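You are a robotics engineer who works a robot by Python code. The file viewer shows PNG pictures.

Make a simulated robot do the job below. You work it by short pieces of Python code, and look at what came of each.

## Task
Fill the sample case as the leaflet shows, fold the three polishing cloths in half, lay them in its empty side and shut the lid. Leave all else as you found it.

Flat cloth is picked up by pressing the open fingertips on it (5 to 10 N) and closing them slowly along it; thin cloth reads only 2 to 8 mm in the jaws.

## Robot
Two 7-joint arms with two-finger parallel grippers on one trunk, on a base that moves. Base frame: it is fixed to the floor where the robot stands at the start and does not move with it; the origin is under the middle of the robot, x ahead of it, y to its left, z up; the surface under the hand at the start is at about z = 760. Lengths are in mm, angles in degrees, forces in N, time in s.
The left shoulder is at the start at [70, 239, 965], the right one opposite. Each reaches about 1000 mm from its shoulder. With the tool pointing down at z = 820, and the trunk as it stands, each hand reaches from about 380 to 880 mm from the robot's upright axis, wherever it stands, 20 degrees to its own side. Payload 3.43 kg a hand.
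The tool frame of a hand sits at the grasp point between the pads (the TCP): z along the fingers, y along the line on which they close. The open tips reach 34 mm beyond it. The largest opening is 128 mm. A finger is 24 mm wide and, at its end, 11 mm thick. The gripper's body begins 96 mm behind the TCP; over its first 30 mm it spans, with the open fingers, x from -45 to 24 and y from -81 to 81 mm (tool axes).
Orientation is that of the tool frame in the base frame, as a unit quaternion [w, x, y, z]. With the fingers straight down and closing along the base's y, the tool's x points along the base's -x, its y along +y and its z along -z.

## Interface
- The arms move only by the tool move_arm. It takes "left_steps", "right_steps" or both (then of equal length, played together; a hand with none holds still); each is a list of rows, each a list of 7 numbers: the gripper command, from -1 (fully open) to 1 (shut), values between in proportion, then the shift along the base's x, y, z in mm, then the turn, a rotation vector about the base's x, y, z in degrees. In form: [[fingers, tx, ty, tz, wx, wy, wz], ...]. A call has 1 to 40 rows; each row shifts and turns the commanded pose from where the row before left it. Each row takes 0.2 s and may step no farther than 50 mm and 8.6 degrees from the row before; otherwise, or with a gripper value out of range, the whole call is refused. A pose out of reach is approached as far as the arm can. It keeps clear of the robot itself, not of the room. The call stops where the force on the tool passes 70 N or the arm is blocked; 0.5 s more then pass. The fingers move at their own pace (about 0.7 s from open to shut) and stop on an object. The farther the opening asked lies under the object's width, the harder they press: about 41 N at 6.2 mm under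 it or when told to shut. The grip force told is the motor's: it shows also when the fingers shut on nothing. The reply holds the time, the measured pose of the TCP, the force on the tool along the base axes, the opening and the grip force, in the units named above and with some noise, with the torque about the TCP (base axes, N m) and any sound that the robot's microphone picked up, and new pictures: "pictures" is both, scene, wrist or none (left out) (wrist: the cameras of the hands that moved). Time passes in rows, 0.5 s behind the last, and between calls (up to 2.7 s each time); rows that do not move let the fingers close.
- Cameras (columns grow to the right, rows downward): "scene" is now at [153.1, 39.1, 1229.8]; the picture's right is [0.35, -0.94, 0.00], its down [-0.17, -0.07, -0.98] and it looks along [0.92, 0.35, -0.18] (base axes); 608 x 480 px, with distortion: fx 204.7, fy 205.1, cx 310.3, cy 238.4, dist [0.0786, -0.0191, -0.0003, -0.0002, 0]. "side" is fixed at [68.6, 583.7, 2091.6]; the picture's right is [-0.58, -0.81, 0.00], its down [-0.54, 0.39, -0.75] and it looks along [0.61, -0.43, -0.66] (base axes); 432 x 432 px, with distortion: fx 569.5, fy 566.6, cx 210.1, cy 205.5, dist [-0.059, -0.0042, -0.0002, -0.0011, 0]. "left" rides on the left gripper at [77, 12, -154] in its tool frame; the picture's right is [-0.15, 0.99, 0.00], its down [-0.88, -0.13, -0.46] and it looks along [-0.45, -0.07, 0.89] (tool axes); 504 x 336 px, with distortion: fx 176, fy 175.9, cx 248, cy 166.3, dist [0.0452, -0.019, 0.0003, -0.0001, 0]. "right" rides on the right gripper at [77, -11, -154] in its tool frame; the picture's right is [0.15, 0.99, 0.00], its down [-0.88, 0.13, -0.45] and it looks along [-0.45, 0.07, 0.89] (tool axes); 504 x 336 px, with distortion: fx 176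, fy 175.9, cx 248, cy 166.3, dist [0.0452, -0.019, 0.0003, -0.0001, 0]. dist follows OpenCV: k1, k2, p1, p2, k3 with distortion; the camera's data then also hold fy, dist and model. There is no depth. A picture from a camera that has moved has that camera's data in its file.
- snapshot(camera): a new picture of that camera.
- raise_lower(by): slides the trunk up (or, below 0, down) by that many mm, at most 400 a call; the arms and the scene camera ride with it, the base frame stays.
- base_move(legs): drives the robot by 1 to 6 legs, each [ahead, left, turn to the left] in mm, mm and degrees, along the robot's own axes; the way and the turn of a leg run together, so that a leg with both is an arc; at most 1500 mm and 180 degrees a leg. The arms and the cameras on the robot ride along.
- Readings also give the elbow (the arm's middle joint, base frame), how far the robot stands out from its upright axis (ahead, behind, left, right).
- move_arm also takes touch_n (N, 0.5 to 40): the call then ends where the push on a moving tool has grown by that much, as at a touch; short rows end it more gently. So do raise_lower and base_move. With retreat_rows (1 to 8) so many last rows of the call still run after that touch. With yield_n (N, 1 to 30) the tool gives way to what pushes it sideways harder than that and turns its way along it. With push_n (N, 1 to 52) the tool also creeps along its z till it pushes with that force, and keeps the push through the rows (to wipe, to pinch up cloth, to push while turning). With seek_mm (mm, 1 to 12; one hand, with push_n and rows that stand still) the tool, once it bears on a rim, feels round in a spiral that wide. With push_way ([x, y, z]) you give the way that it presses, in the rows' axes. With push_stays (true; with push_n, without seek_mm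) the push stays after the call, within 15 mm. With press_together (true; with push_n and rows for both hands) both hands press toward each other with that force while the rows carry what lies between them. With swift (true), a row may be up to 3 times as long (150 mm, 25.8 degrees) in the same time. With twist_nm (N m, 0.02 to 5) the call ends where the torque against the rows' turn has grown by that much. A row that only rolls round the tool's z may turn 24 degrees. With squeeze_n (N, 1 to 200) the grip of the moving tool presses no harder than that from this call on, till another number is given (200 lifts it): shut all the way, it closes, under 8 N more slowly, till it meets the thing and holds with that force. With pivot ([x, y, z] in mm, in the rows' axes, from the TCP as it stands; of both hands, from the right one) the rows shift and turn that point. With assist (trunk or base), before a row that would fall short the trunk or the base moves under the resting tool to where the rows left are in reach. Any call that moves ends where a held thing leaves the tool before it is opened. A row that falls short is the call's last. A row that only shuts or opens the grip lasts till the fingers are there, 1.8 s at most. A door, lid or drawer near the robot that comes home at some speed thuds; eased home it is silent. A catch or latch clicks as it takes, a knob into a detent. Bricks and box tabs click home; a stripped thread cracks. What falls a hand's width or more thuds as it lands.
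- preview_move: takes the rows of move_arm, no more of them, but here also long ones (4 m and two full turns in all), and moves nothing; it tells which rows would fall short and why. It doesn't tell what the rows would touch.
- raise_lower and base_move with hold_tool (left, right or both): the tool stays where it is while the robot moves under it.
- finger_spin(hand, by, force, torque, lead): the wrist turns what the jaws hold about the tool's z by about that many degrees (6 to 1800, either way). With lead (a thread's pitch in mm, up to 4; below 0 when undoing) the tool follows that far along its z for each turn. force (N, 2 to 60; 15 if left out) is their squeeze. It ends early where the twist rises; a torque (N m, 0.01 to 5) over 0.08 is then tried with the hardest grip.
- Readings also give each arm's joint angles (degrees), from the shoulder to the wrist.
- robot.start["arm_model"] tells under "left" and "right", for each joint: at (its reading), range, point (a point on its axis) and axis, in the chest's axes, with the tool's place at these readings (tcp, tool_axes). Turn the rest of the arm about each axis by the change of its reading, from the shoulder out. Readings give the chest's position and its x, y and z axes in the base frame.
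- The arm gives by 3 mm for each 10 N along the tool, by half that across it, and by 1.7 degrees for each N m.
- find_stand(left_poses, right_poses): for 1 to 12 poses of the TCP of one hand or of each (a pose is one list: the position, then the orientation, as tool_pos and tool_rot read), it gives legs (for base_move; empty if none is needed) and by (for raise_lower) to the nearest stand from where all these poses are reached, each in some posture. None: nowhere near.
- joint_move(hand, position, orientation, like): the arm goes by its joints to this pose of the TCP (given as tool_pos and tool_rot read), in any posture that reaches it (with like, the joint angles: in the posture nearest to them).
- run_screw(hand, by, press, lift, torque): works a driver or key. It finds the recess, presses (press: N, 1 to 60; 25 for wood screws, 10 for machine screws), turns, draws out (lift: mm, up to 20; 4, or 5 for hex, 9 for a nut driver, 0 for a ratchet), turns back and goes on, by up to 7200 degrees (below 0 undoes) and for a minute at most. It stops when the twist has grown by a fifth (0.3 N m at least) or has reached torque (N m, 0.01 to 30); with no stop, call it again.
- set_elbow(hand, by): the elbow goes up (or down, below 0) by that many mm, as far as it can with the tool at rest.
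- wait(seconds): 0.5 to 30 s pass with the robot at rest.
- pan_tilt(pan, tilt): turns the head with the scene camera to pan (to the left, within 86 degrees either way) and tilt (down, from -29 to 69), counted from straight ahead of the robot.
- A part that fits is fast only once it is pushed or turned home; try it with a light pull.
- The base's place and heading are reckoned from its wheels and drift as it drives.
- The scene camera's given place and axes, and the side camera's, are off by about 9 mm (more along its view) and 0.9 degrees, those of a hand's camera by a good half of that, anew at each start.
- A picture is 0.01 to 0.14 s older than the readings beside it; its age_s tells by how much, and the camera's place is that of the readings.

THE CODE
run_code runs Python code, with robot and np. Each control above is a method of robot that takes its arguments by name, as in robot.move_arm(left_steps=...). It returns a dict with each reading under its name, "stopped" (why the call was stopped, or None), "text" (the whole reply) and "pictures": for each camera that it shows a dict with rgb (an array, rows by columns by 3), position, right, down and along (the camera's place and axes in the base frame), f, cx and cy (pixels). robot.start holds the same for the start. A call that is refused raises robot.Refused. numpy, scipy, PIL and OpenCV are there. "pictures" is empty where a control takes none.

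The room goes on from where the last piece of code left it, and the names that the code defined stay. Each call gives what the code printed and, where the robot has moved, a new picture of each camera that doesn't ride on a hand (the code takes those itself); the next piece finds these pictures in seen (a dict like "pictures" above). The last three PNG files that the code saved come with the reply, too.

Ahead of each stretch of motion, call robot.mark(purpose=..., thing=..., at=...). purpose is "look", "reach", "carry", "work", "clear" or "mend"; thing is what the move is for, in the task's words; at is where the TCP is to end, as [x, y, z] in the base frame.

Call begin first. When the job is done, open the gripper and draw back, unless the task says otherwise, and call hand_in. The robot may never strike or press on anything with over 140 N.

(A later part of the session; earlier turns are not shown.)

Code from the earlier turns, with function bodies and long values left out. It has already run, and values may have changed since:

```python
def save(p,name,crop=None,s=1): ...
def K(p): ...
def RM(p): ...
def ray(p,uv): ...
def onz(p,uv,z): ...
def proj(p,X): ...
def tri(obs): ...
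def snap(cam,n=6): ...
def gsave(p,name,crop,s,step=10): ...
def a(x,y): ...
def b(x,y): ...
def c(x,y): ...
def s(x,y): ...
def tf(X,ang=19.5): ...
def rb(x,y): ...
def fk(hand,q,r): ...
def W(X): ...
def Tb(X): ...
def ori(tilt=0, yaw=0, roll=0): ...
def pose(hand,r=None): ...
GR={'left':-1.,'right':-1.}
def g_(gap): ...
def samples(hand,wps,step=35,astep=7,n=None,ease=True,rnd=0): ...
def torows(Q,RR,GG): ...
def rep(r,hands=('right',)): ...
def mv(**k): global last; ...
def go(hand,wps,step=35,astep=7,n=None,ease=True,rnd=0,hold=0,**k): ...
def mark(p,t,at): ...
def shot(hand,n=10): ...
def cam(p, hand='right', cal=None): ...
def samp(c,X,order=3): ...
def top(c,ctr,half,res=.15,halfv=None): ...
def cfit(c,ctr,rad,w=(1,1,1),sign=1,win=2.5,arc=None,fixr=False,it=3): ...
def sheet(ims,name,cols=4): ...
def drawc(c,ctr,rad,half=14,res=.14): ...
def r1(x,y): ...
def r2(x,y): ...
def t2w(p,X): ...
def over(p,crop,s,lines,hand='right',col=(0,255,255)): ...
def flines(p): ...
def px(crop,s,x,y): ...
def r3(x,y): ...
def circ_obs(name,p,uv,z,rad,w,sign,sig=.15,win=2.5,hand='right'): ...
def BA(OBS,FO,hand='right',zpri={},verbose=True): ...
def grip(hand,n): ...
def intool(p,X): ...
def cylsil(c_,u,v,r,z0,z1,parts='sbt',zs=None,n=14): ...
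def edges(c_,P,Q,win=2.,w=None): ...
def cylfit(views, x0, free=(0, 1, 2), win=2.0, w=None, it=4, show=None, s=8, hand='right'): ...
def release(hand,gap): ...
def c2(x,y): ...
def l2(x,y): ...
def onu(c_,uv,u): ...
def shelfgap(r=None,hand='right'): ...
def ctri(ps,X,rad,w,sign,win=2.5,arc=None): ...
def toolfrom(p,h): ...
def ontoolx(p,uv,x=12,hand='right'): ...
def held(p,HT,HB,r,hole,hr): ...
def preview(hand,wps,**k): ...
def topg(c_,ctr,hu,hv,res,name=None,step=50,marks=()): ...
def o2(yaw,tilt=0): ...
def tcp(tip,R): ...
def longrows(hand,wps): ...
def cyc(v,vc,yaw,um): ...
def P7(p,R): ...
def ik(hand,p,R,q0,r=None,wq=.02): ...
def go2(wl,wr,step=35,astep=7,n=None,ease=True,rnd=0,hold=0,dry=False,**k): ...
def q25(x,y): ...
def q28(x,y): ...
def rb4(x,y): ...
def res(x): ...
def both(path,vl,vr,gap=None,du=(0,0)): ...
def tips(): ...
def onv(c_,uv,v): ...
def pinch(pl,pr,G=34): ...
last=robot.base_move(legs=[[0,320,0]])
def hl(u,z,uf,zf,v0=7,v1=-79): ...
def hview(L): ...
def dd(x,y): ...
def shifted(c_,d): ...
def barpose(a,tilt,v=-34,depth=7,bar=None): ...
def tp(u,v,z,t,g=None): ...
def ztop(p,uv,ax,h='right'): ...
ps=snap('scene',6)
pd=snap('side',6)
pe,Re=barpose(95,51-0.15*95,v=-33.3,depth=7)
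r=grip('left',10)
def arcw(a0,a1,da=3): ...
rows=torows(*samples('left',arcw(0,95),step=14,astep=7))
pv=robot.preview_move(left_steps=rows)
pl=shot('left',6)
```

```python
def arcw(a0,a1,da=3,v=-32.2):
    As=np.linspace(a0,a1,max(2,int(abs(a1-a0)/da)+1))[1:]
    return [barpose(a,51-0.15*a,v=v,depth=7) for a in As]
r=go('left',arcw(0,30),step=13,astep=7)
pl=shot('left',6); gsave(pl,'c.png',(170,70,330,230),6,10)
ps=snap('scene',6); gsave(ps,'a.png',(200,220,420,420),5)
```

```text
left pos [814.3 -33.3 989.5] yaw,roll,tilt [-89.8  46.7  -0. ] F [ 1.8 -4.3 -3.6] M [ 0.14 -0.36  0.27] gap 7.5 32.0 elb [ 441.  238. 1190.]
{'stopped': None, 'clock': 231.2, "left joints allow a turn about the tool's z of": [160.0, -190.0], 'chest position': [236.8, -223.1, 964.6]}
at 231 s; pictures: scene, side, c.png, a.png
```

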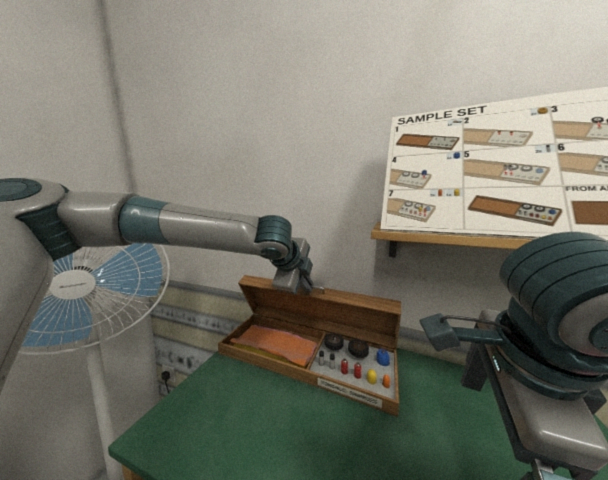

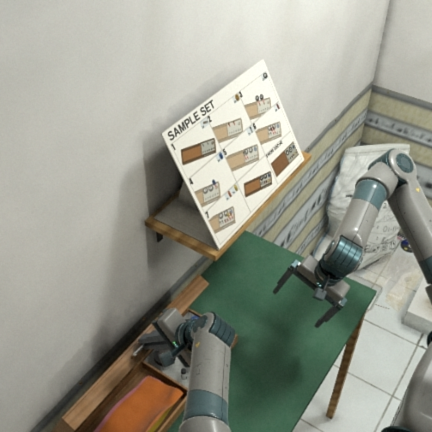

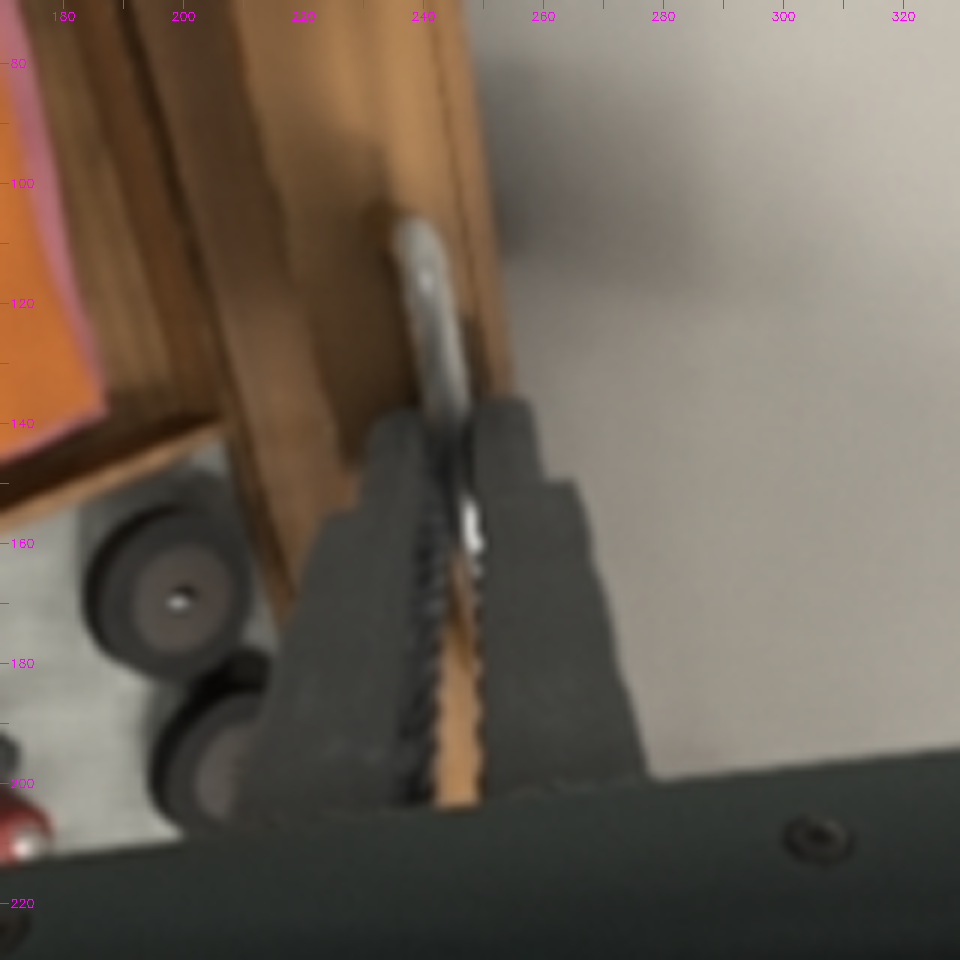

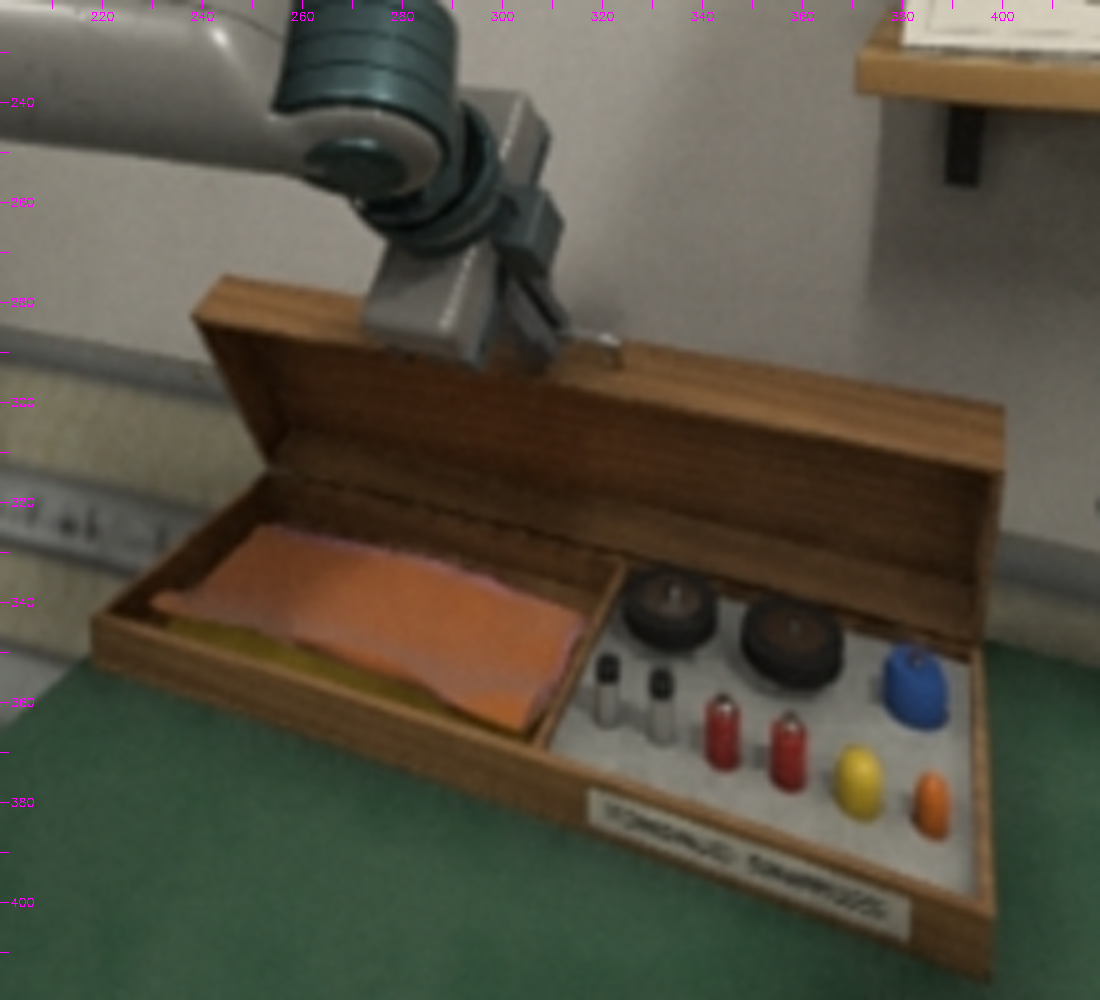

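```python
r=go('left',arcw(30,85,v=-33.0),step=14,astep=7)
pl=shot('left',6); gsave(pl,'c.png',(100,0,400,230),3,20)
ps=snap('scene',6); gsave(ps,'a.png',(200,220,420,420),5)
```

```text
left pos [698.3 -33.3 862.2] yaw,roll,tilt [-89.5  38.2   0.5] F [-0.2 -7.4 -4.2] M [ 0.05 -0.25  0.52] gap 7.5 32.1 elb [ 435.  269. 1150.]
{'stopped': None, 'clock': 234.9, "left joints allow a turn about the tool's z of": [180.0, -170.0], 'chest position': [236.6, -223.3, 966.0]}
at 235 s; pictures: scene, side, c.png, a.png
```

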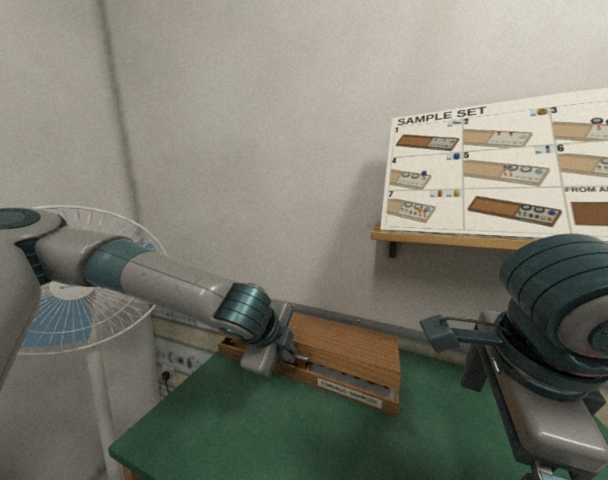

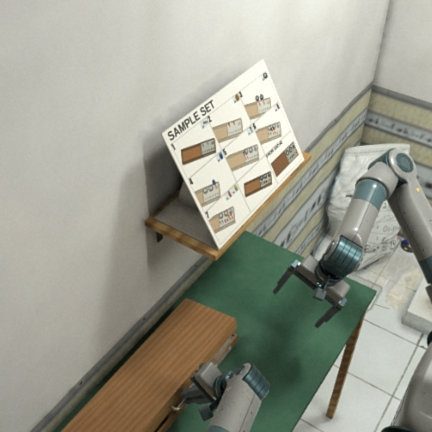

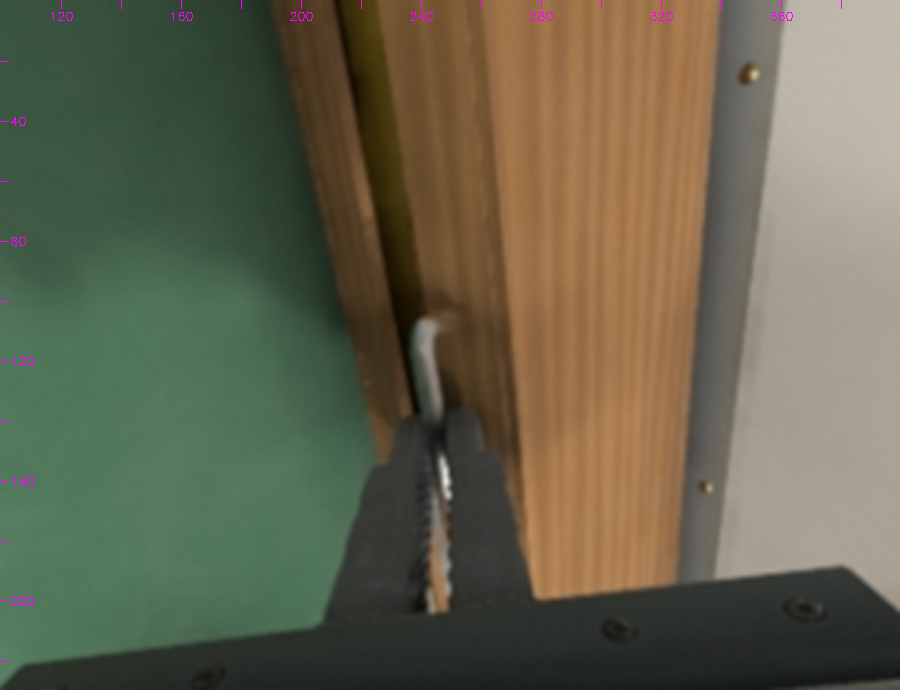

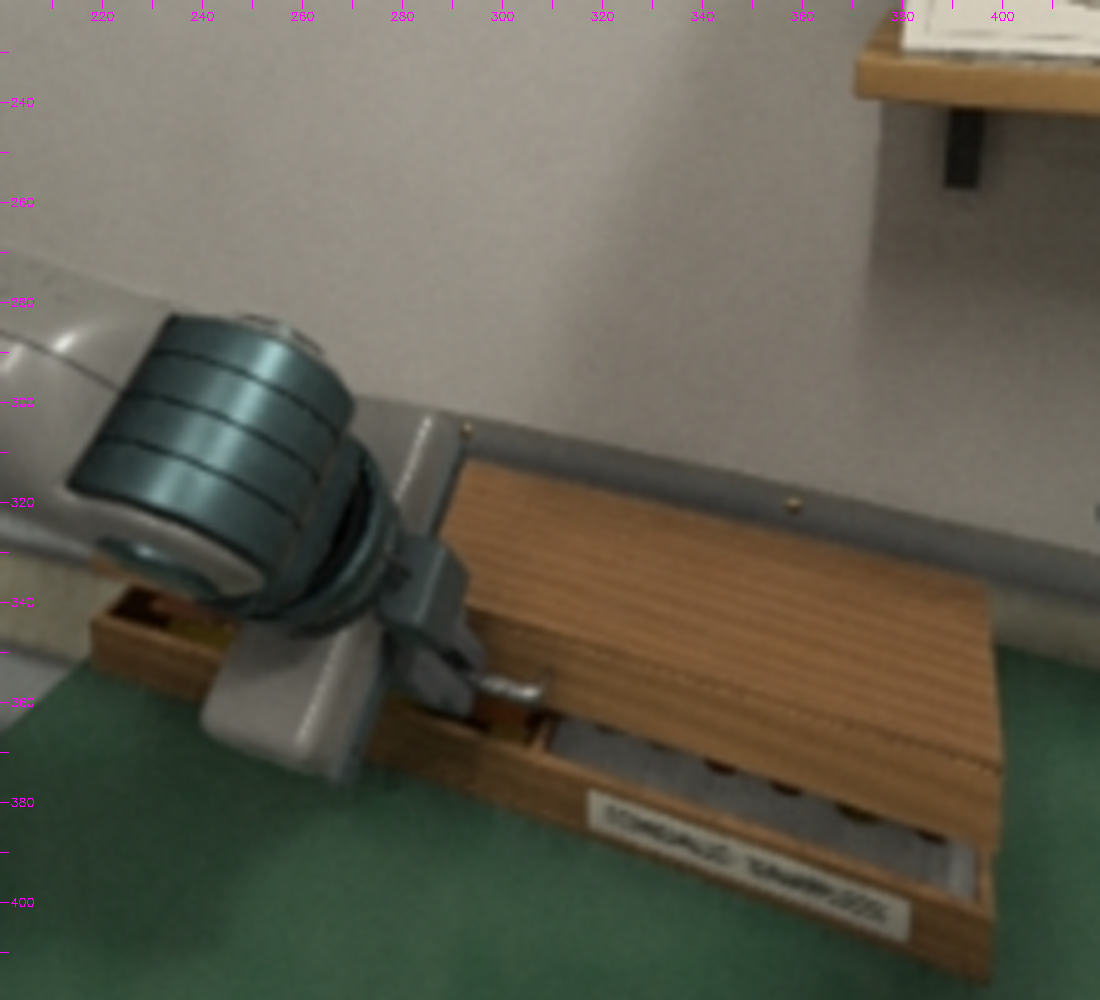

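```python
r=go('left',arcw(85,97,da=1.5,v=-34.0),step=4,astep=7,touch_n=8)
print(r['text'][-500:])
pl=shot('left',6); gsave(pl,'c.png',(100,0,400,230),3,20)
ps=snap('scene',6); gsave(ps,'a.png',(200,280,420,420),5)
```

```text
left pos [693.6 -33.3 830.5] yaw,roll,tilt [-89.5  36.7   0.2] F [ 0.9 -2.5 -3.9] M [-0.03 -0.29  0.39] gap 7.5 32.0 elb [ 448.  268. 1136.]
{'stopped': "stopped in row 12 (left hand): the force on the tool changed by as much as was asked; the commanded pose now lies on the row's line, as far along as the tool got", 'clock': 237.8, "left joints allow a turn about the tool's z of": [190.0, -170.0], 'chest position': [236.4, -222.9, 964.7], 'heard': 'thud', 'stopped in row 12 (left hand)': "the force on the tool changed by as much as was asked; the commanded pose now lies on the row's line, as far along as the tool got"}
bout the tool's z of: [190.0, -170.0]
trunk travel left (down, up): [-446.0, 494.0]
robot x, y, heading: [235.1, -227.5, 19.9]
stands out: [580.0, 300.0, 640.0, 500.0]
chest position: [236.4, -222.9, 964.7]
chest axes: [[0.9404, 0.3401, -0.0033], [-0.3402, 0.9404, -0.0006], [0.0029, 0.0017, 1.0]]
head pan, tilt: [20.6, 10.4]
heard: thud
stopped in row 12 (left hand): the force on the tool changed by as much as was asked; the commanded pose now lies on the row's line, as far along as the tool got
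at 238 s; pictures: scene, side, c.png, a.png
```

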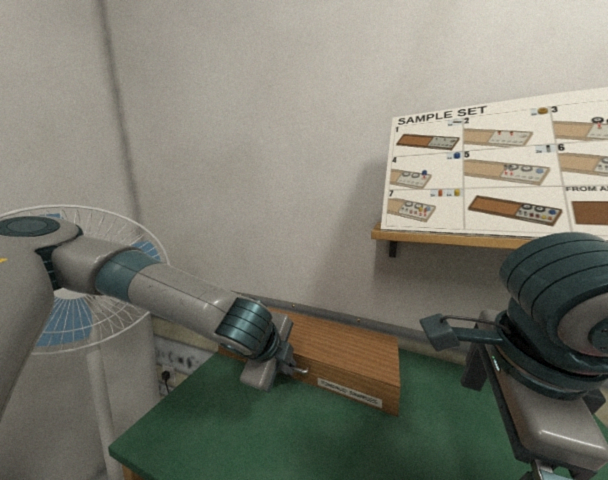

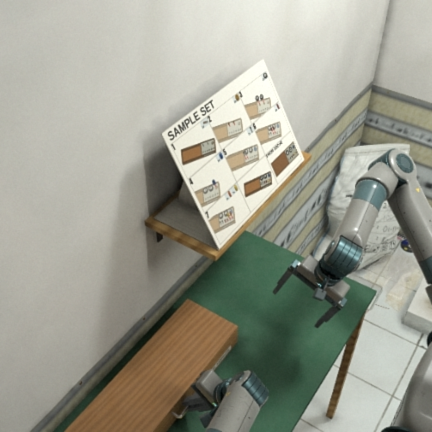

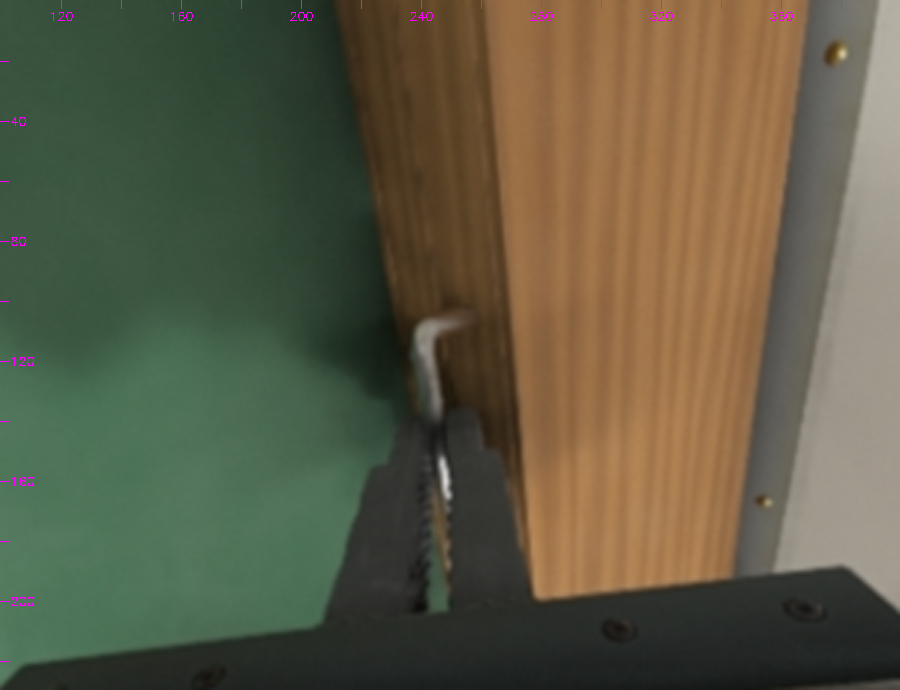

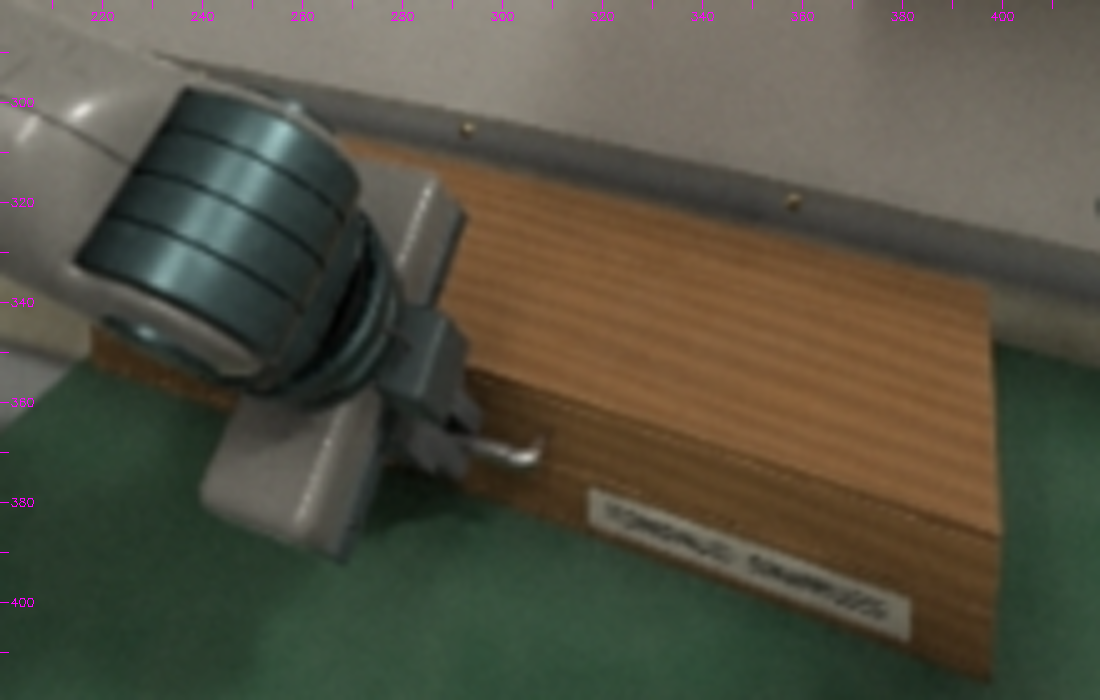

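```python
p,R=pose('left'); ax=R.apply([0,0,-1.])
pe=p+ax*165
mark('clear','lid',pe)
r=release('left',14)
if r['left_finger_gap']>10.5:
    r=go('left',[(p+ax*30,R,14),(pe,R,128)],step=26,hold=1)
pl=shot('left',8); gsave(pl,'c.png',(0,0,504,336),2,20)
ps=snap('scene',10); gsave(ps,'a.png',(200,280,420,430),5)
pd=snap('side',10); gsave(pd,'b.png',(40,280,260,432),5)
```

```text
left pos [693.9 -32.8 830.4] yaw,roll,tilt [-90.5  36.4  -0.4] F [ 1.2 -2.2 -3.2] M [ 0.31 -0.18  0.26] gap 13.5 0.1 elb [ 448.  267. 1137.]
{'stopped': None, 'clock': 238.5, "left joints allow a turn about the tool's z of": [190.0, -170.0], 'chest position': [236.2, -223.0, 964.9]}
left pos [631.7 -33.4 918.6] yaw,roll,tilt [-89.4  36.3   0.2] F [ 0.7 -2.  -2.9] M [ 0.29 -0.24  0.22] gap 89.4 0.1 elb [ 385.  279. 1182.]
{'stopped': None, 'clock': 240.2, 'left hand out of reach, approached as far as the arm can': 'row 6 (row 6: joint 4 at its end (1 is at the shoulder); short by 12.0 mm and 0.0 degrees)', "left joints allow a turn about the tool's z of": [170.0, -170.0], 'chest position': [236.2, -222.8, 965.8]}
at 240 s; pictures: scene, side, c.png, a.png, b.png
```

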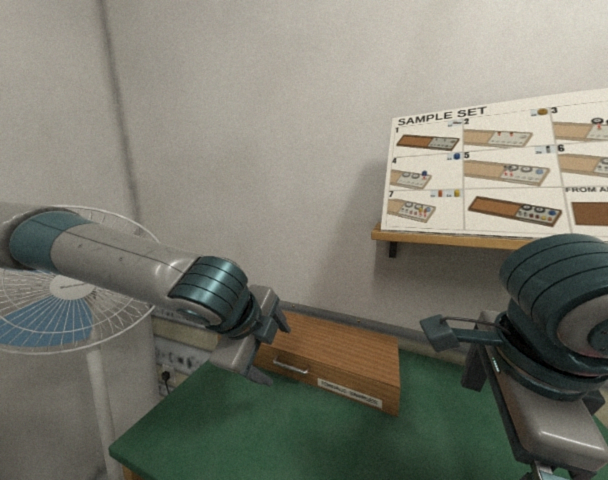

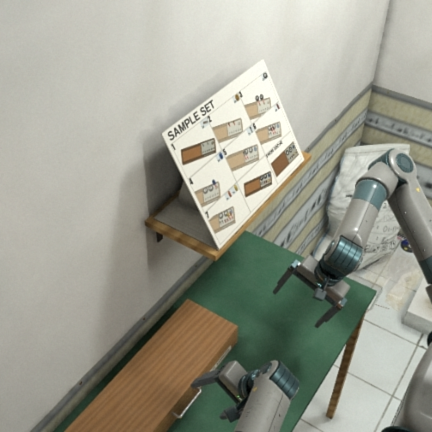

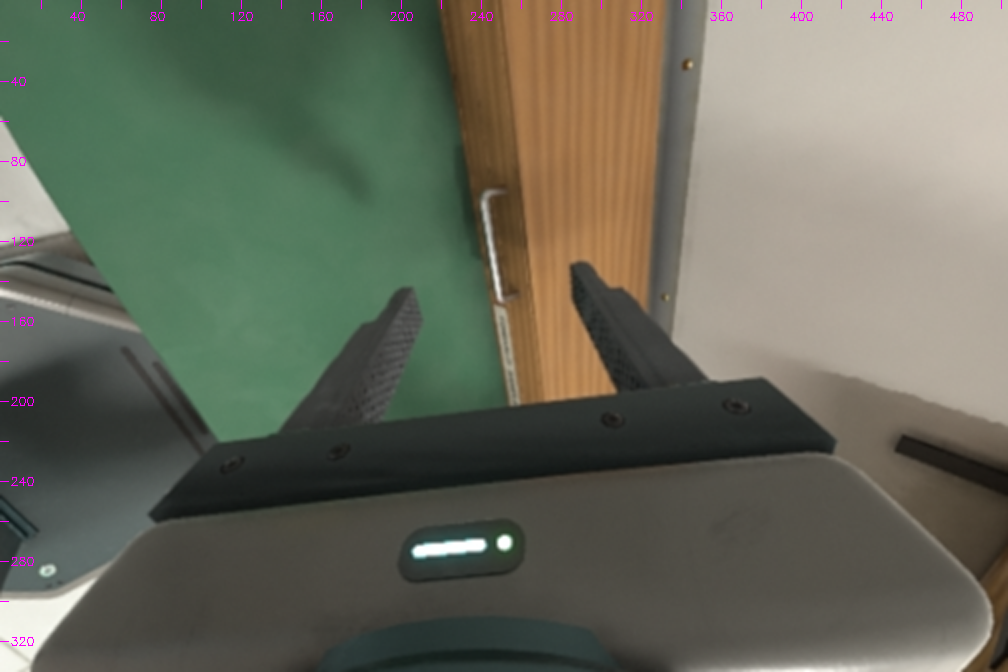

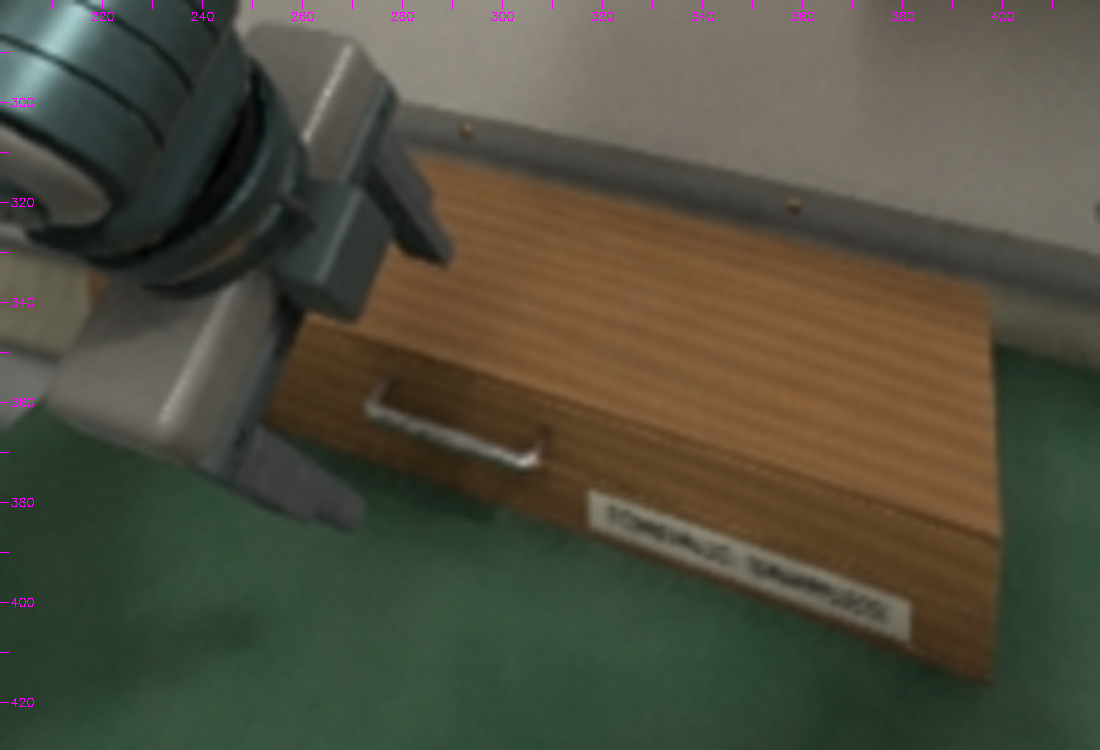

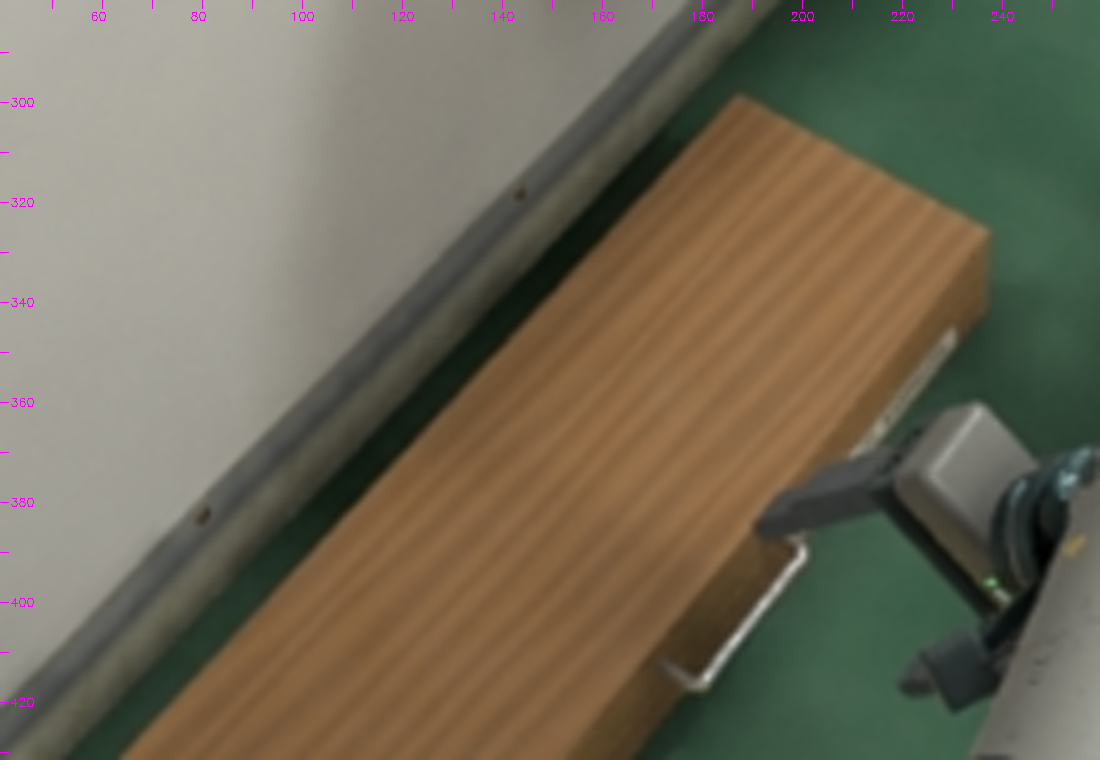

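```python
p,R=pose('left')
ok=None
for tgt,tl in [((635,-33,1000),20),((640,-33,1000),15),((650,-33,1010),20)]:
    w=[(np.array(tgt,float),o2(-90,tl),128)]
    rows=torows(*samples('left',w,step=28,astep=6))
    t=robot.preview_move(left_steps=rows)['text']
    print(tgt,tl,t[:200])
    if t.startswith('every row'): ok=w;break
if ok:
    mark('clear','lid',ok[0][0])
    r=go('left',ok,step=28,astep=6)
ps=snap('scene',12); gsave(ps,'a.png',(200,280,420,430),5)
pl=shot('left',8); gsave(pl,'c.png',(0,0,504,336),2,20)
```

```text
(635, -33, 1000) 20 every row is in reach
left pos [ 634.1  -33.6 1000.4] yaw,roll,tilt [-90.1  19.8  -0.1] F [ 0.5 -1.  -1.8] M [ 0.16 -0.05  0.05] gap 127.4 0.0 elb [ 377.  256. 1220.]
{'stopped': None, 'clock': 241.8, "left joints allow a turn about the tool's z of": [150.0, -210.0], 'chest position': [236.2, -222.9, 965.8]}
at 242 s; pictures: scene, side, a.png, c.png
```

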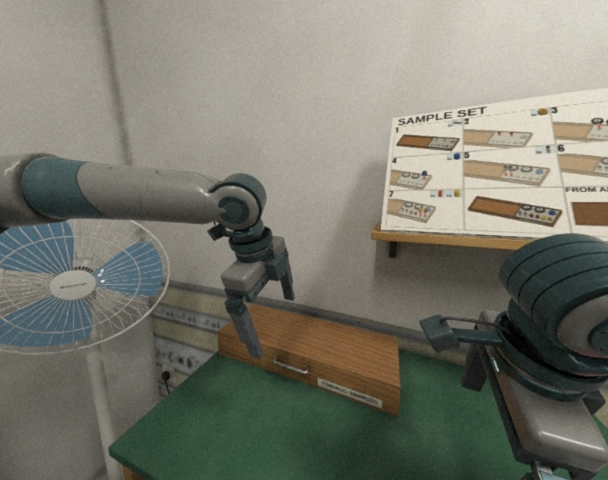

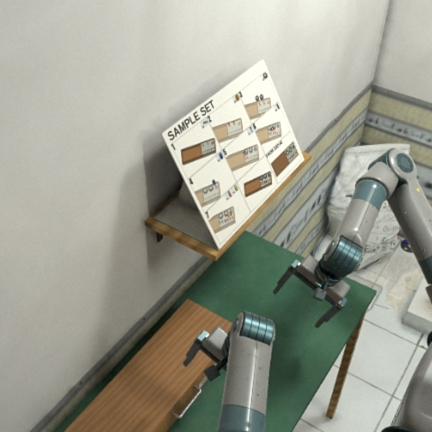

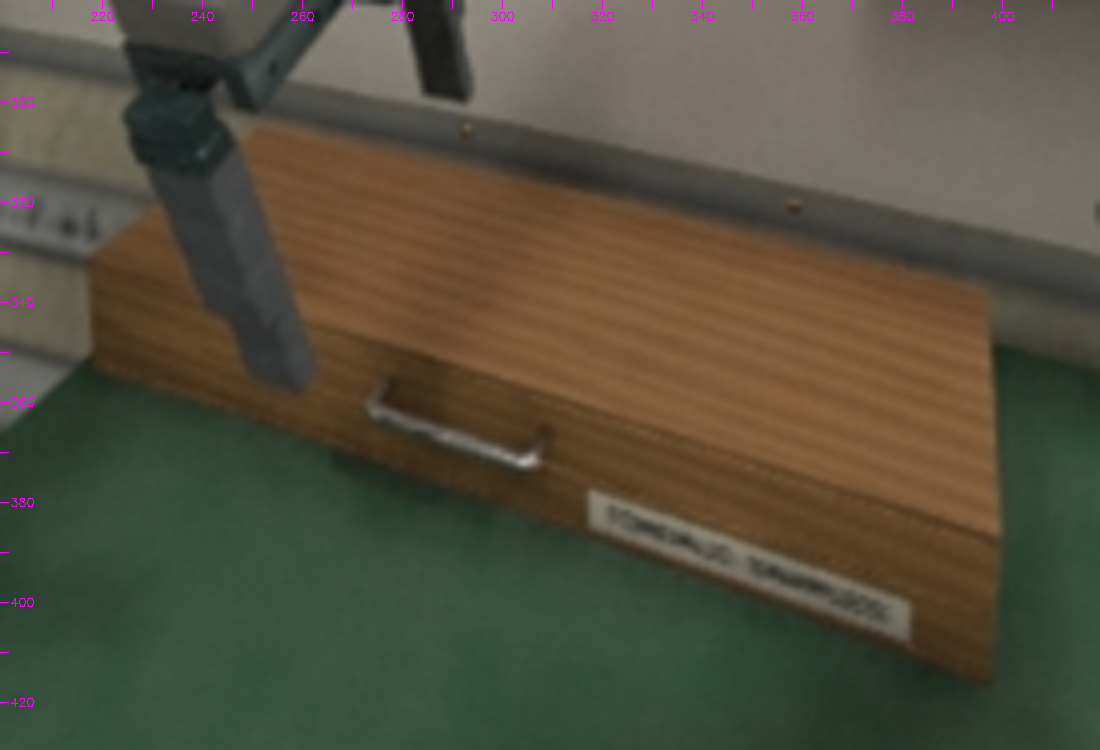

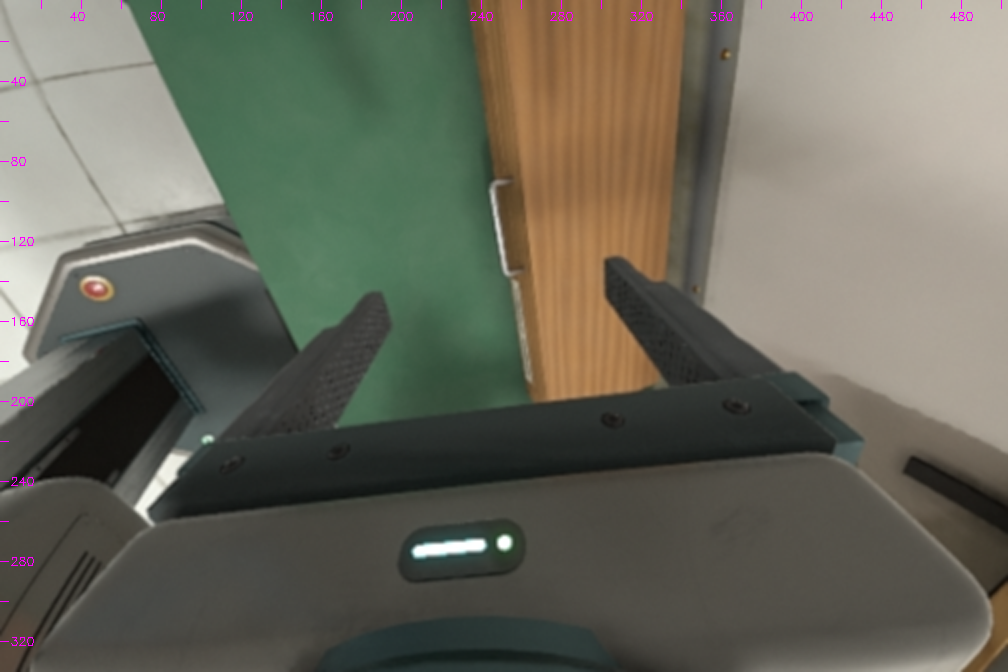

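Request:
hand_in()

```text
Handed in.
```

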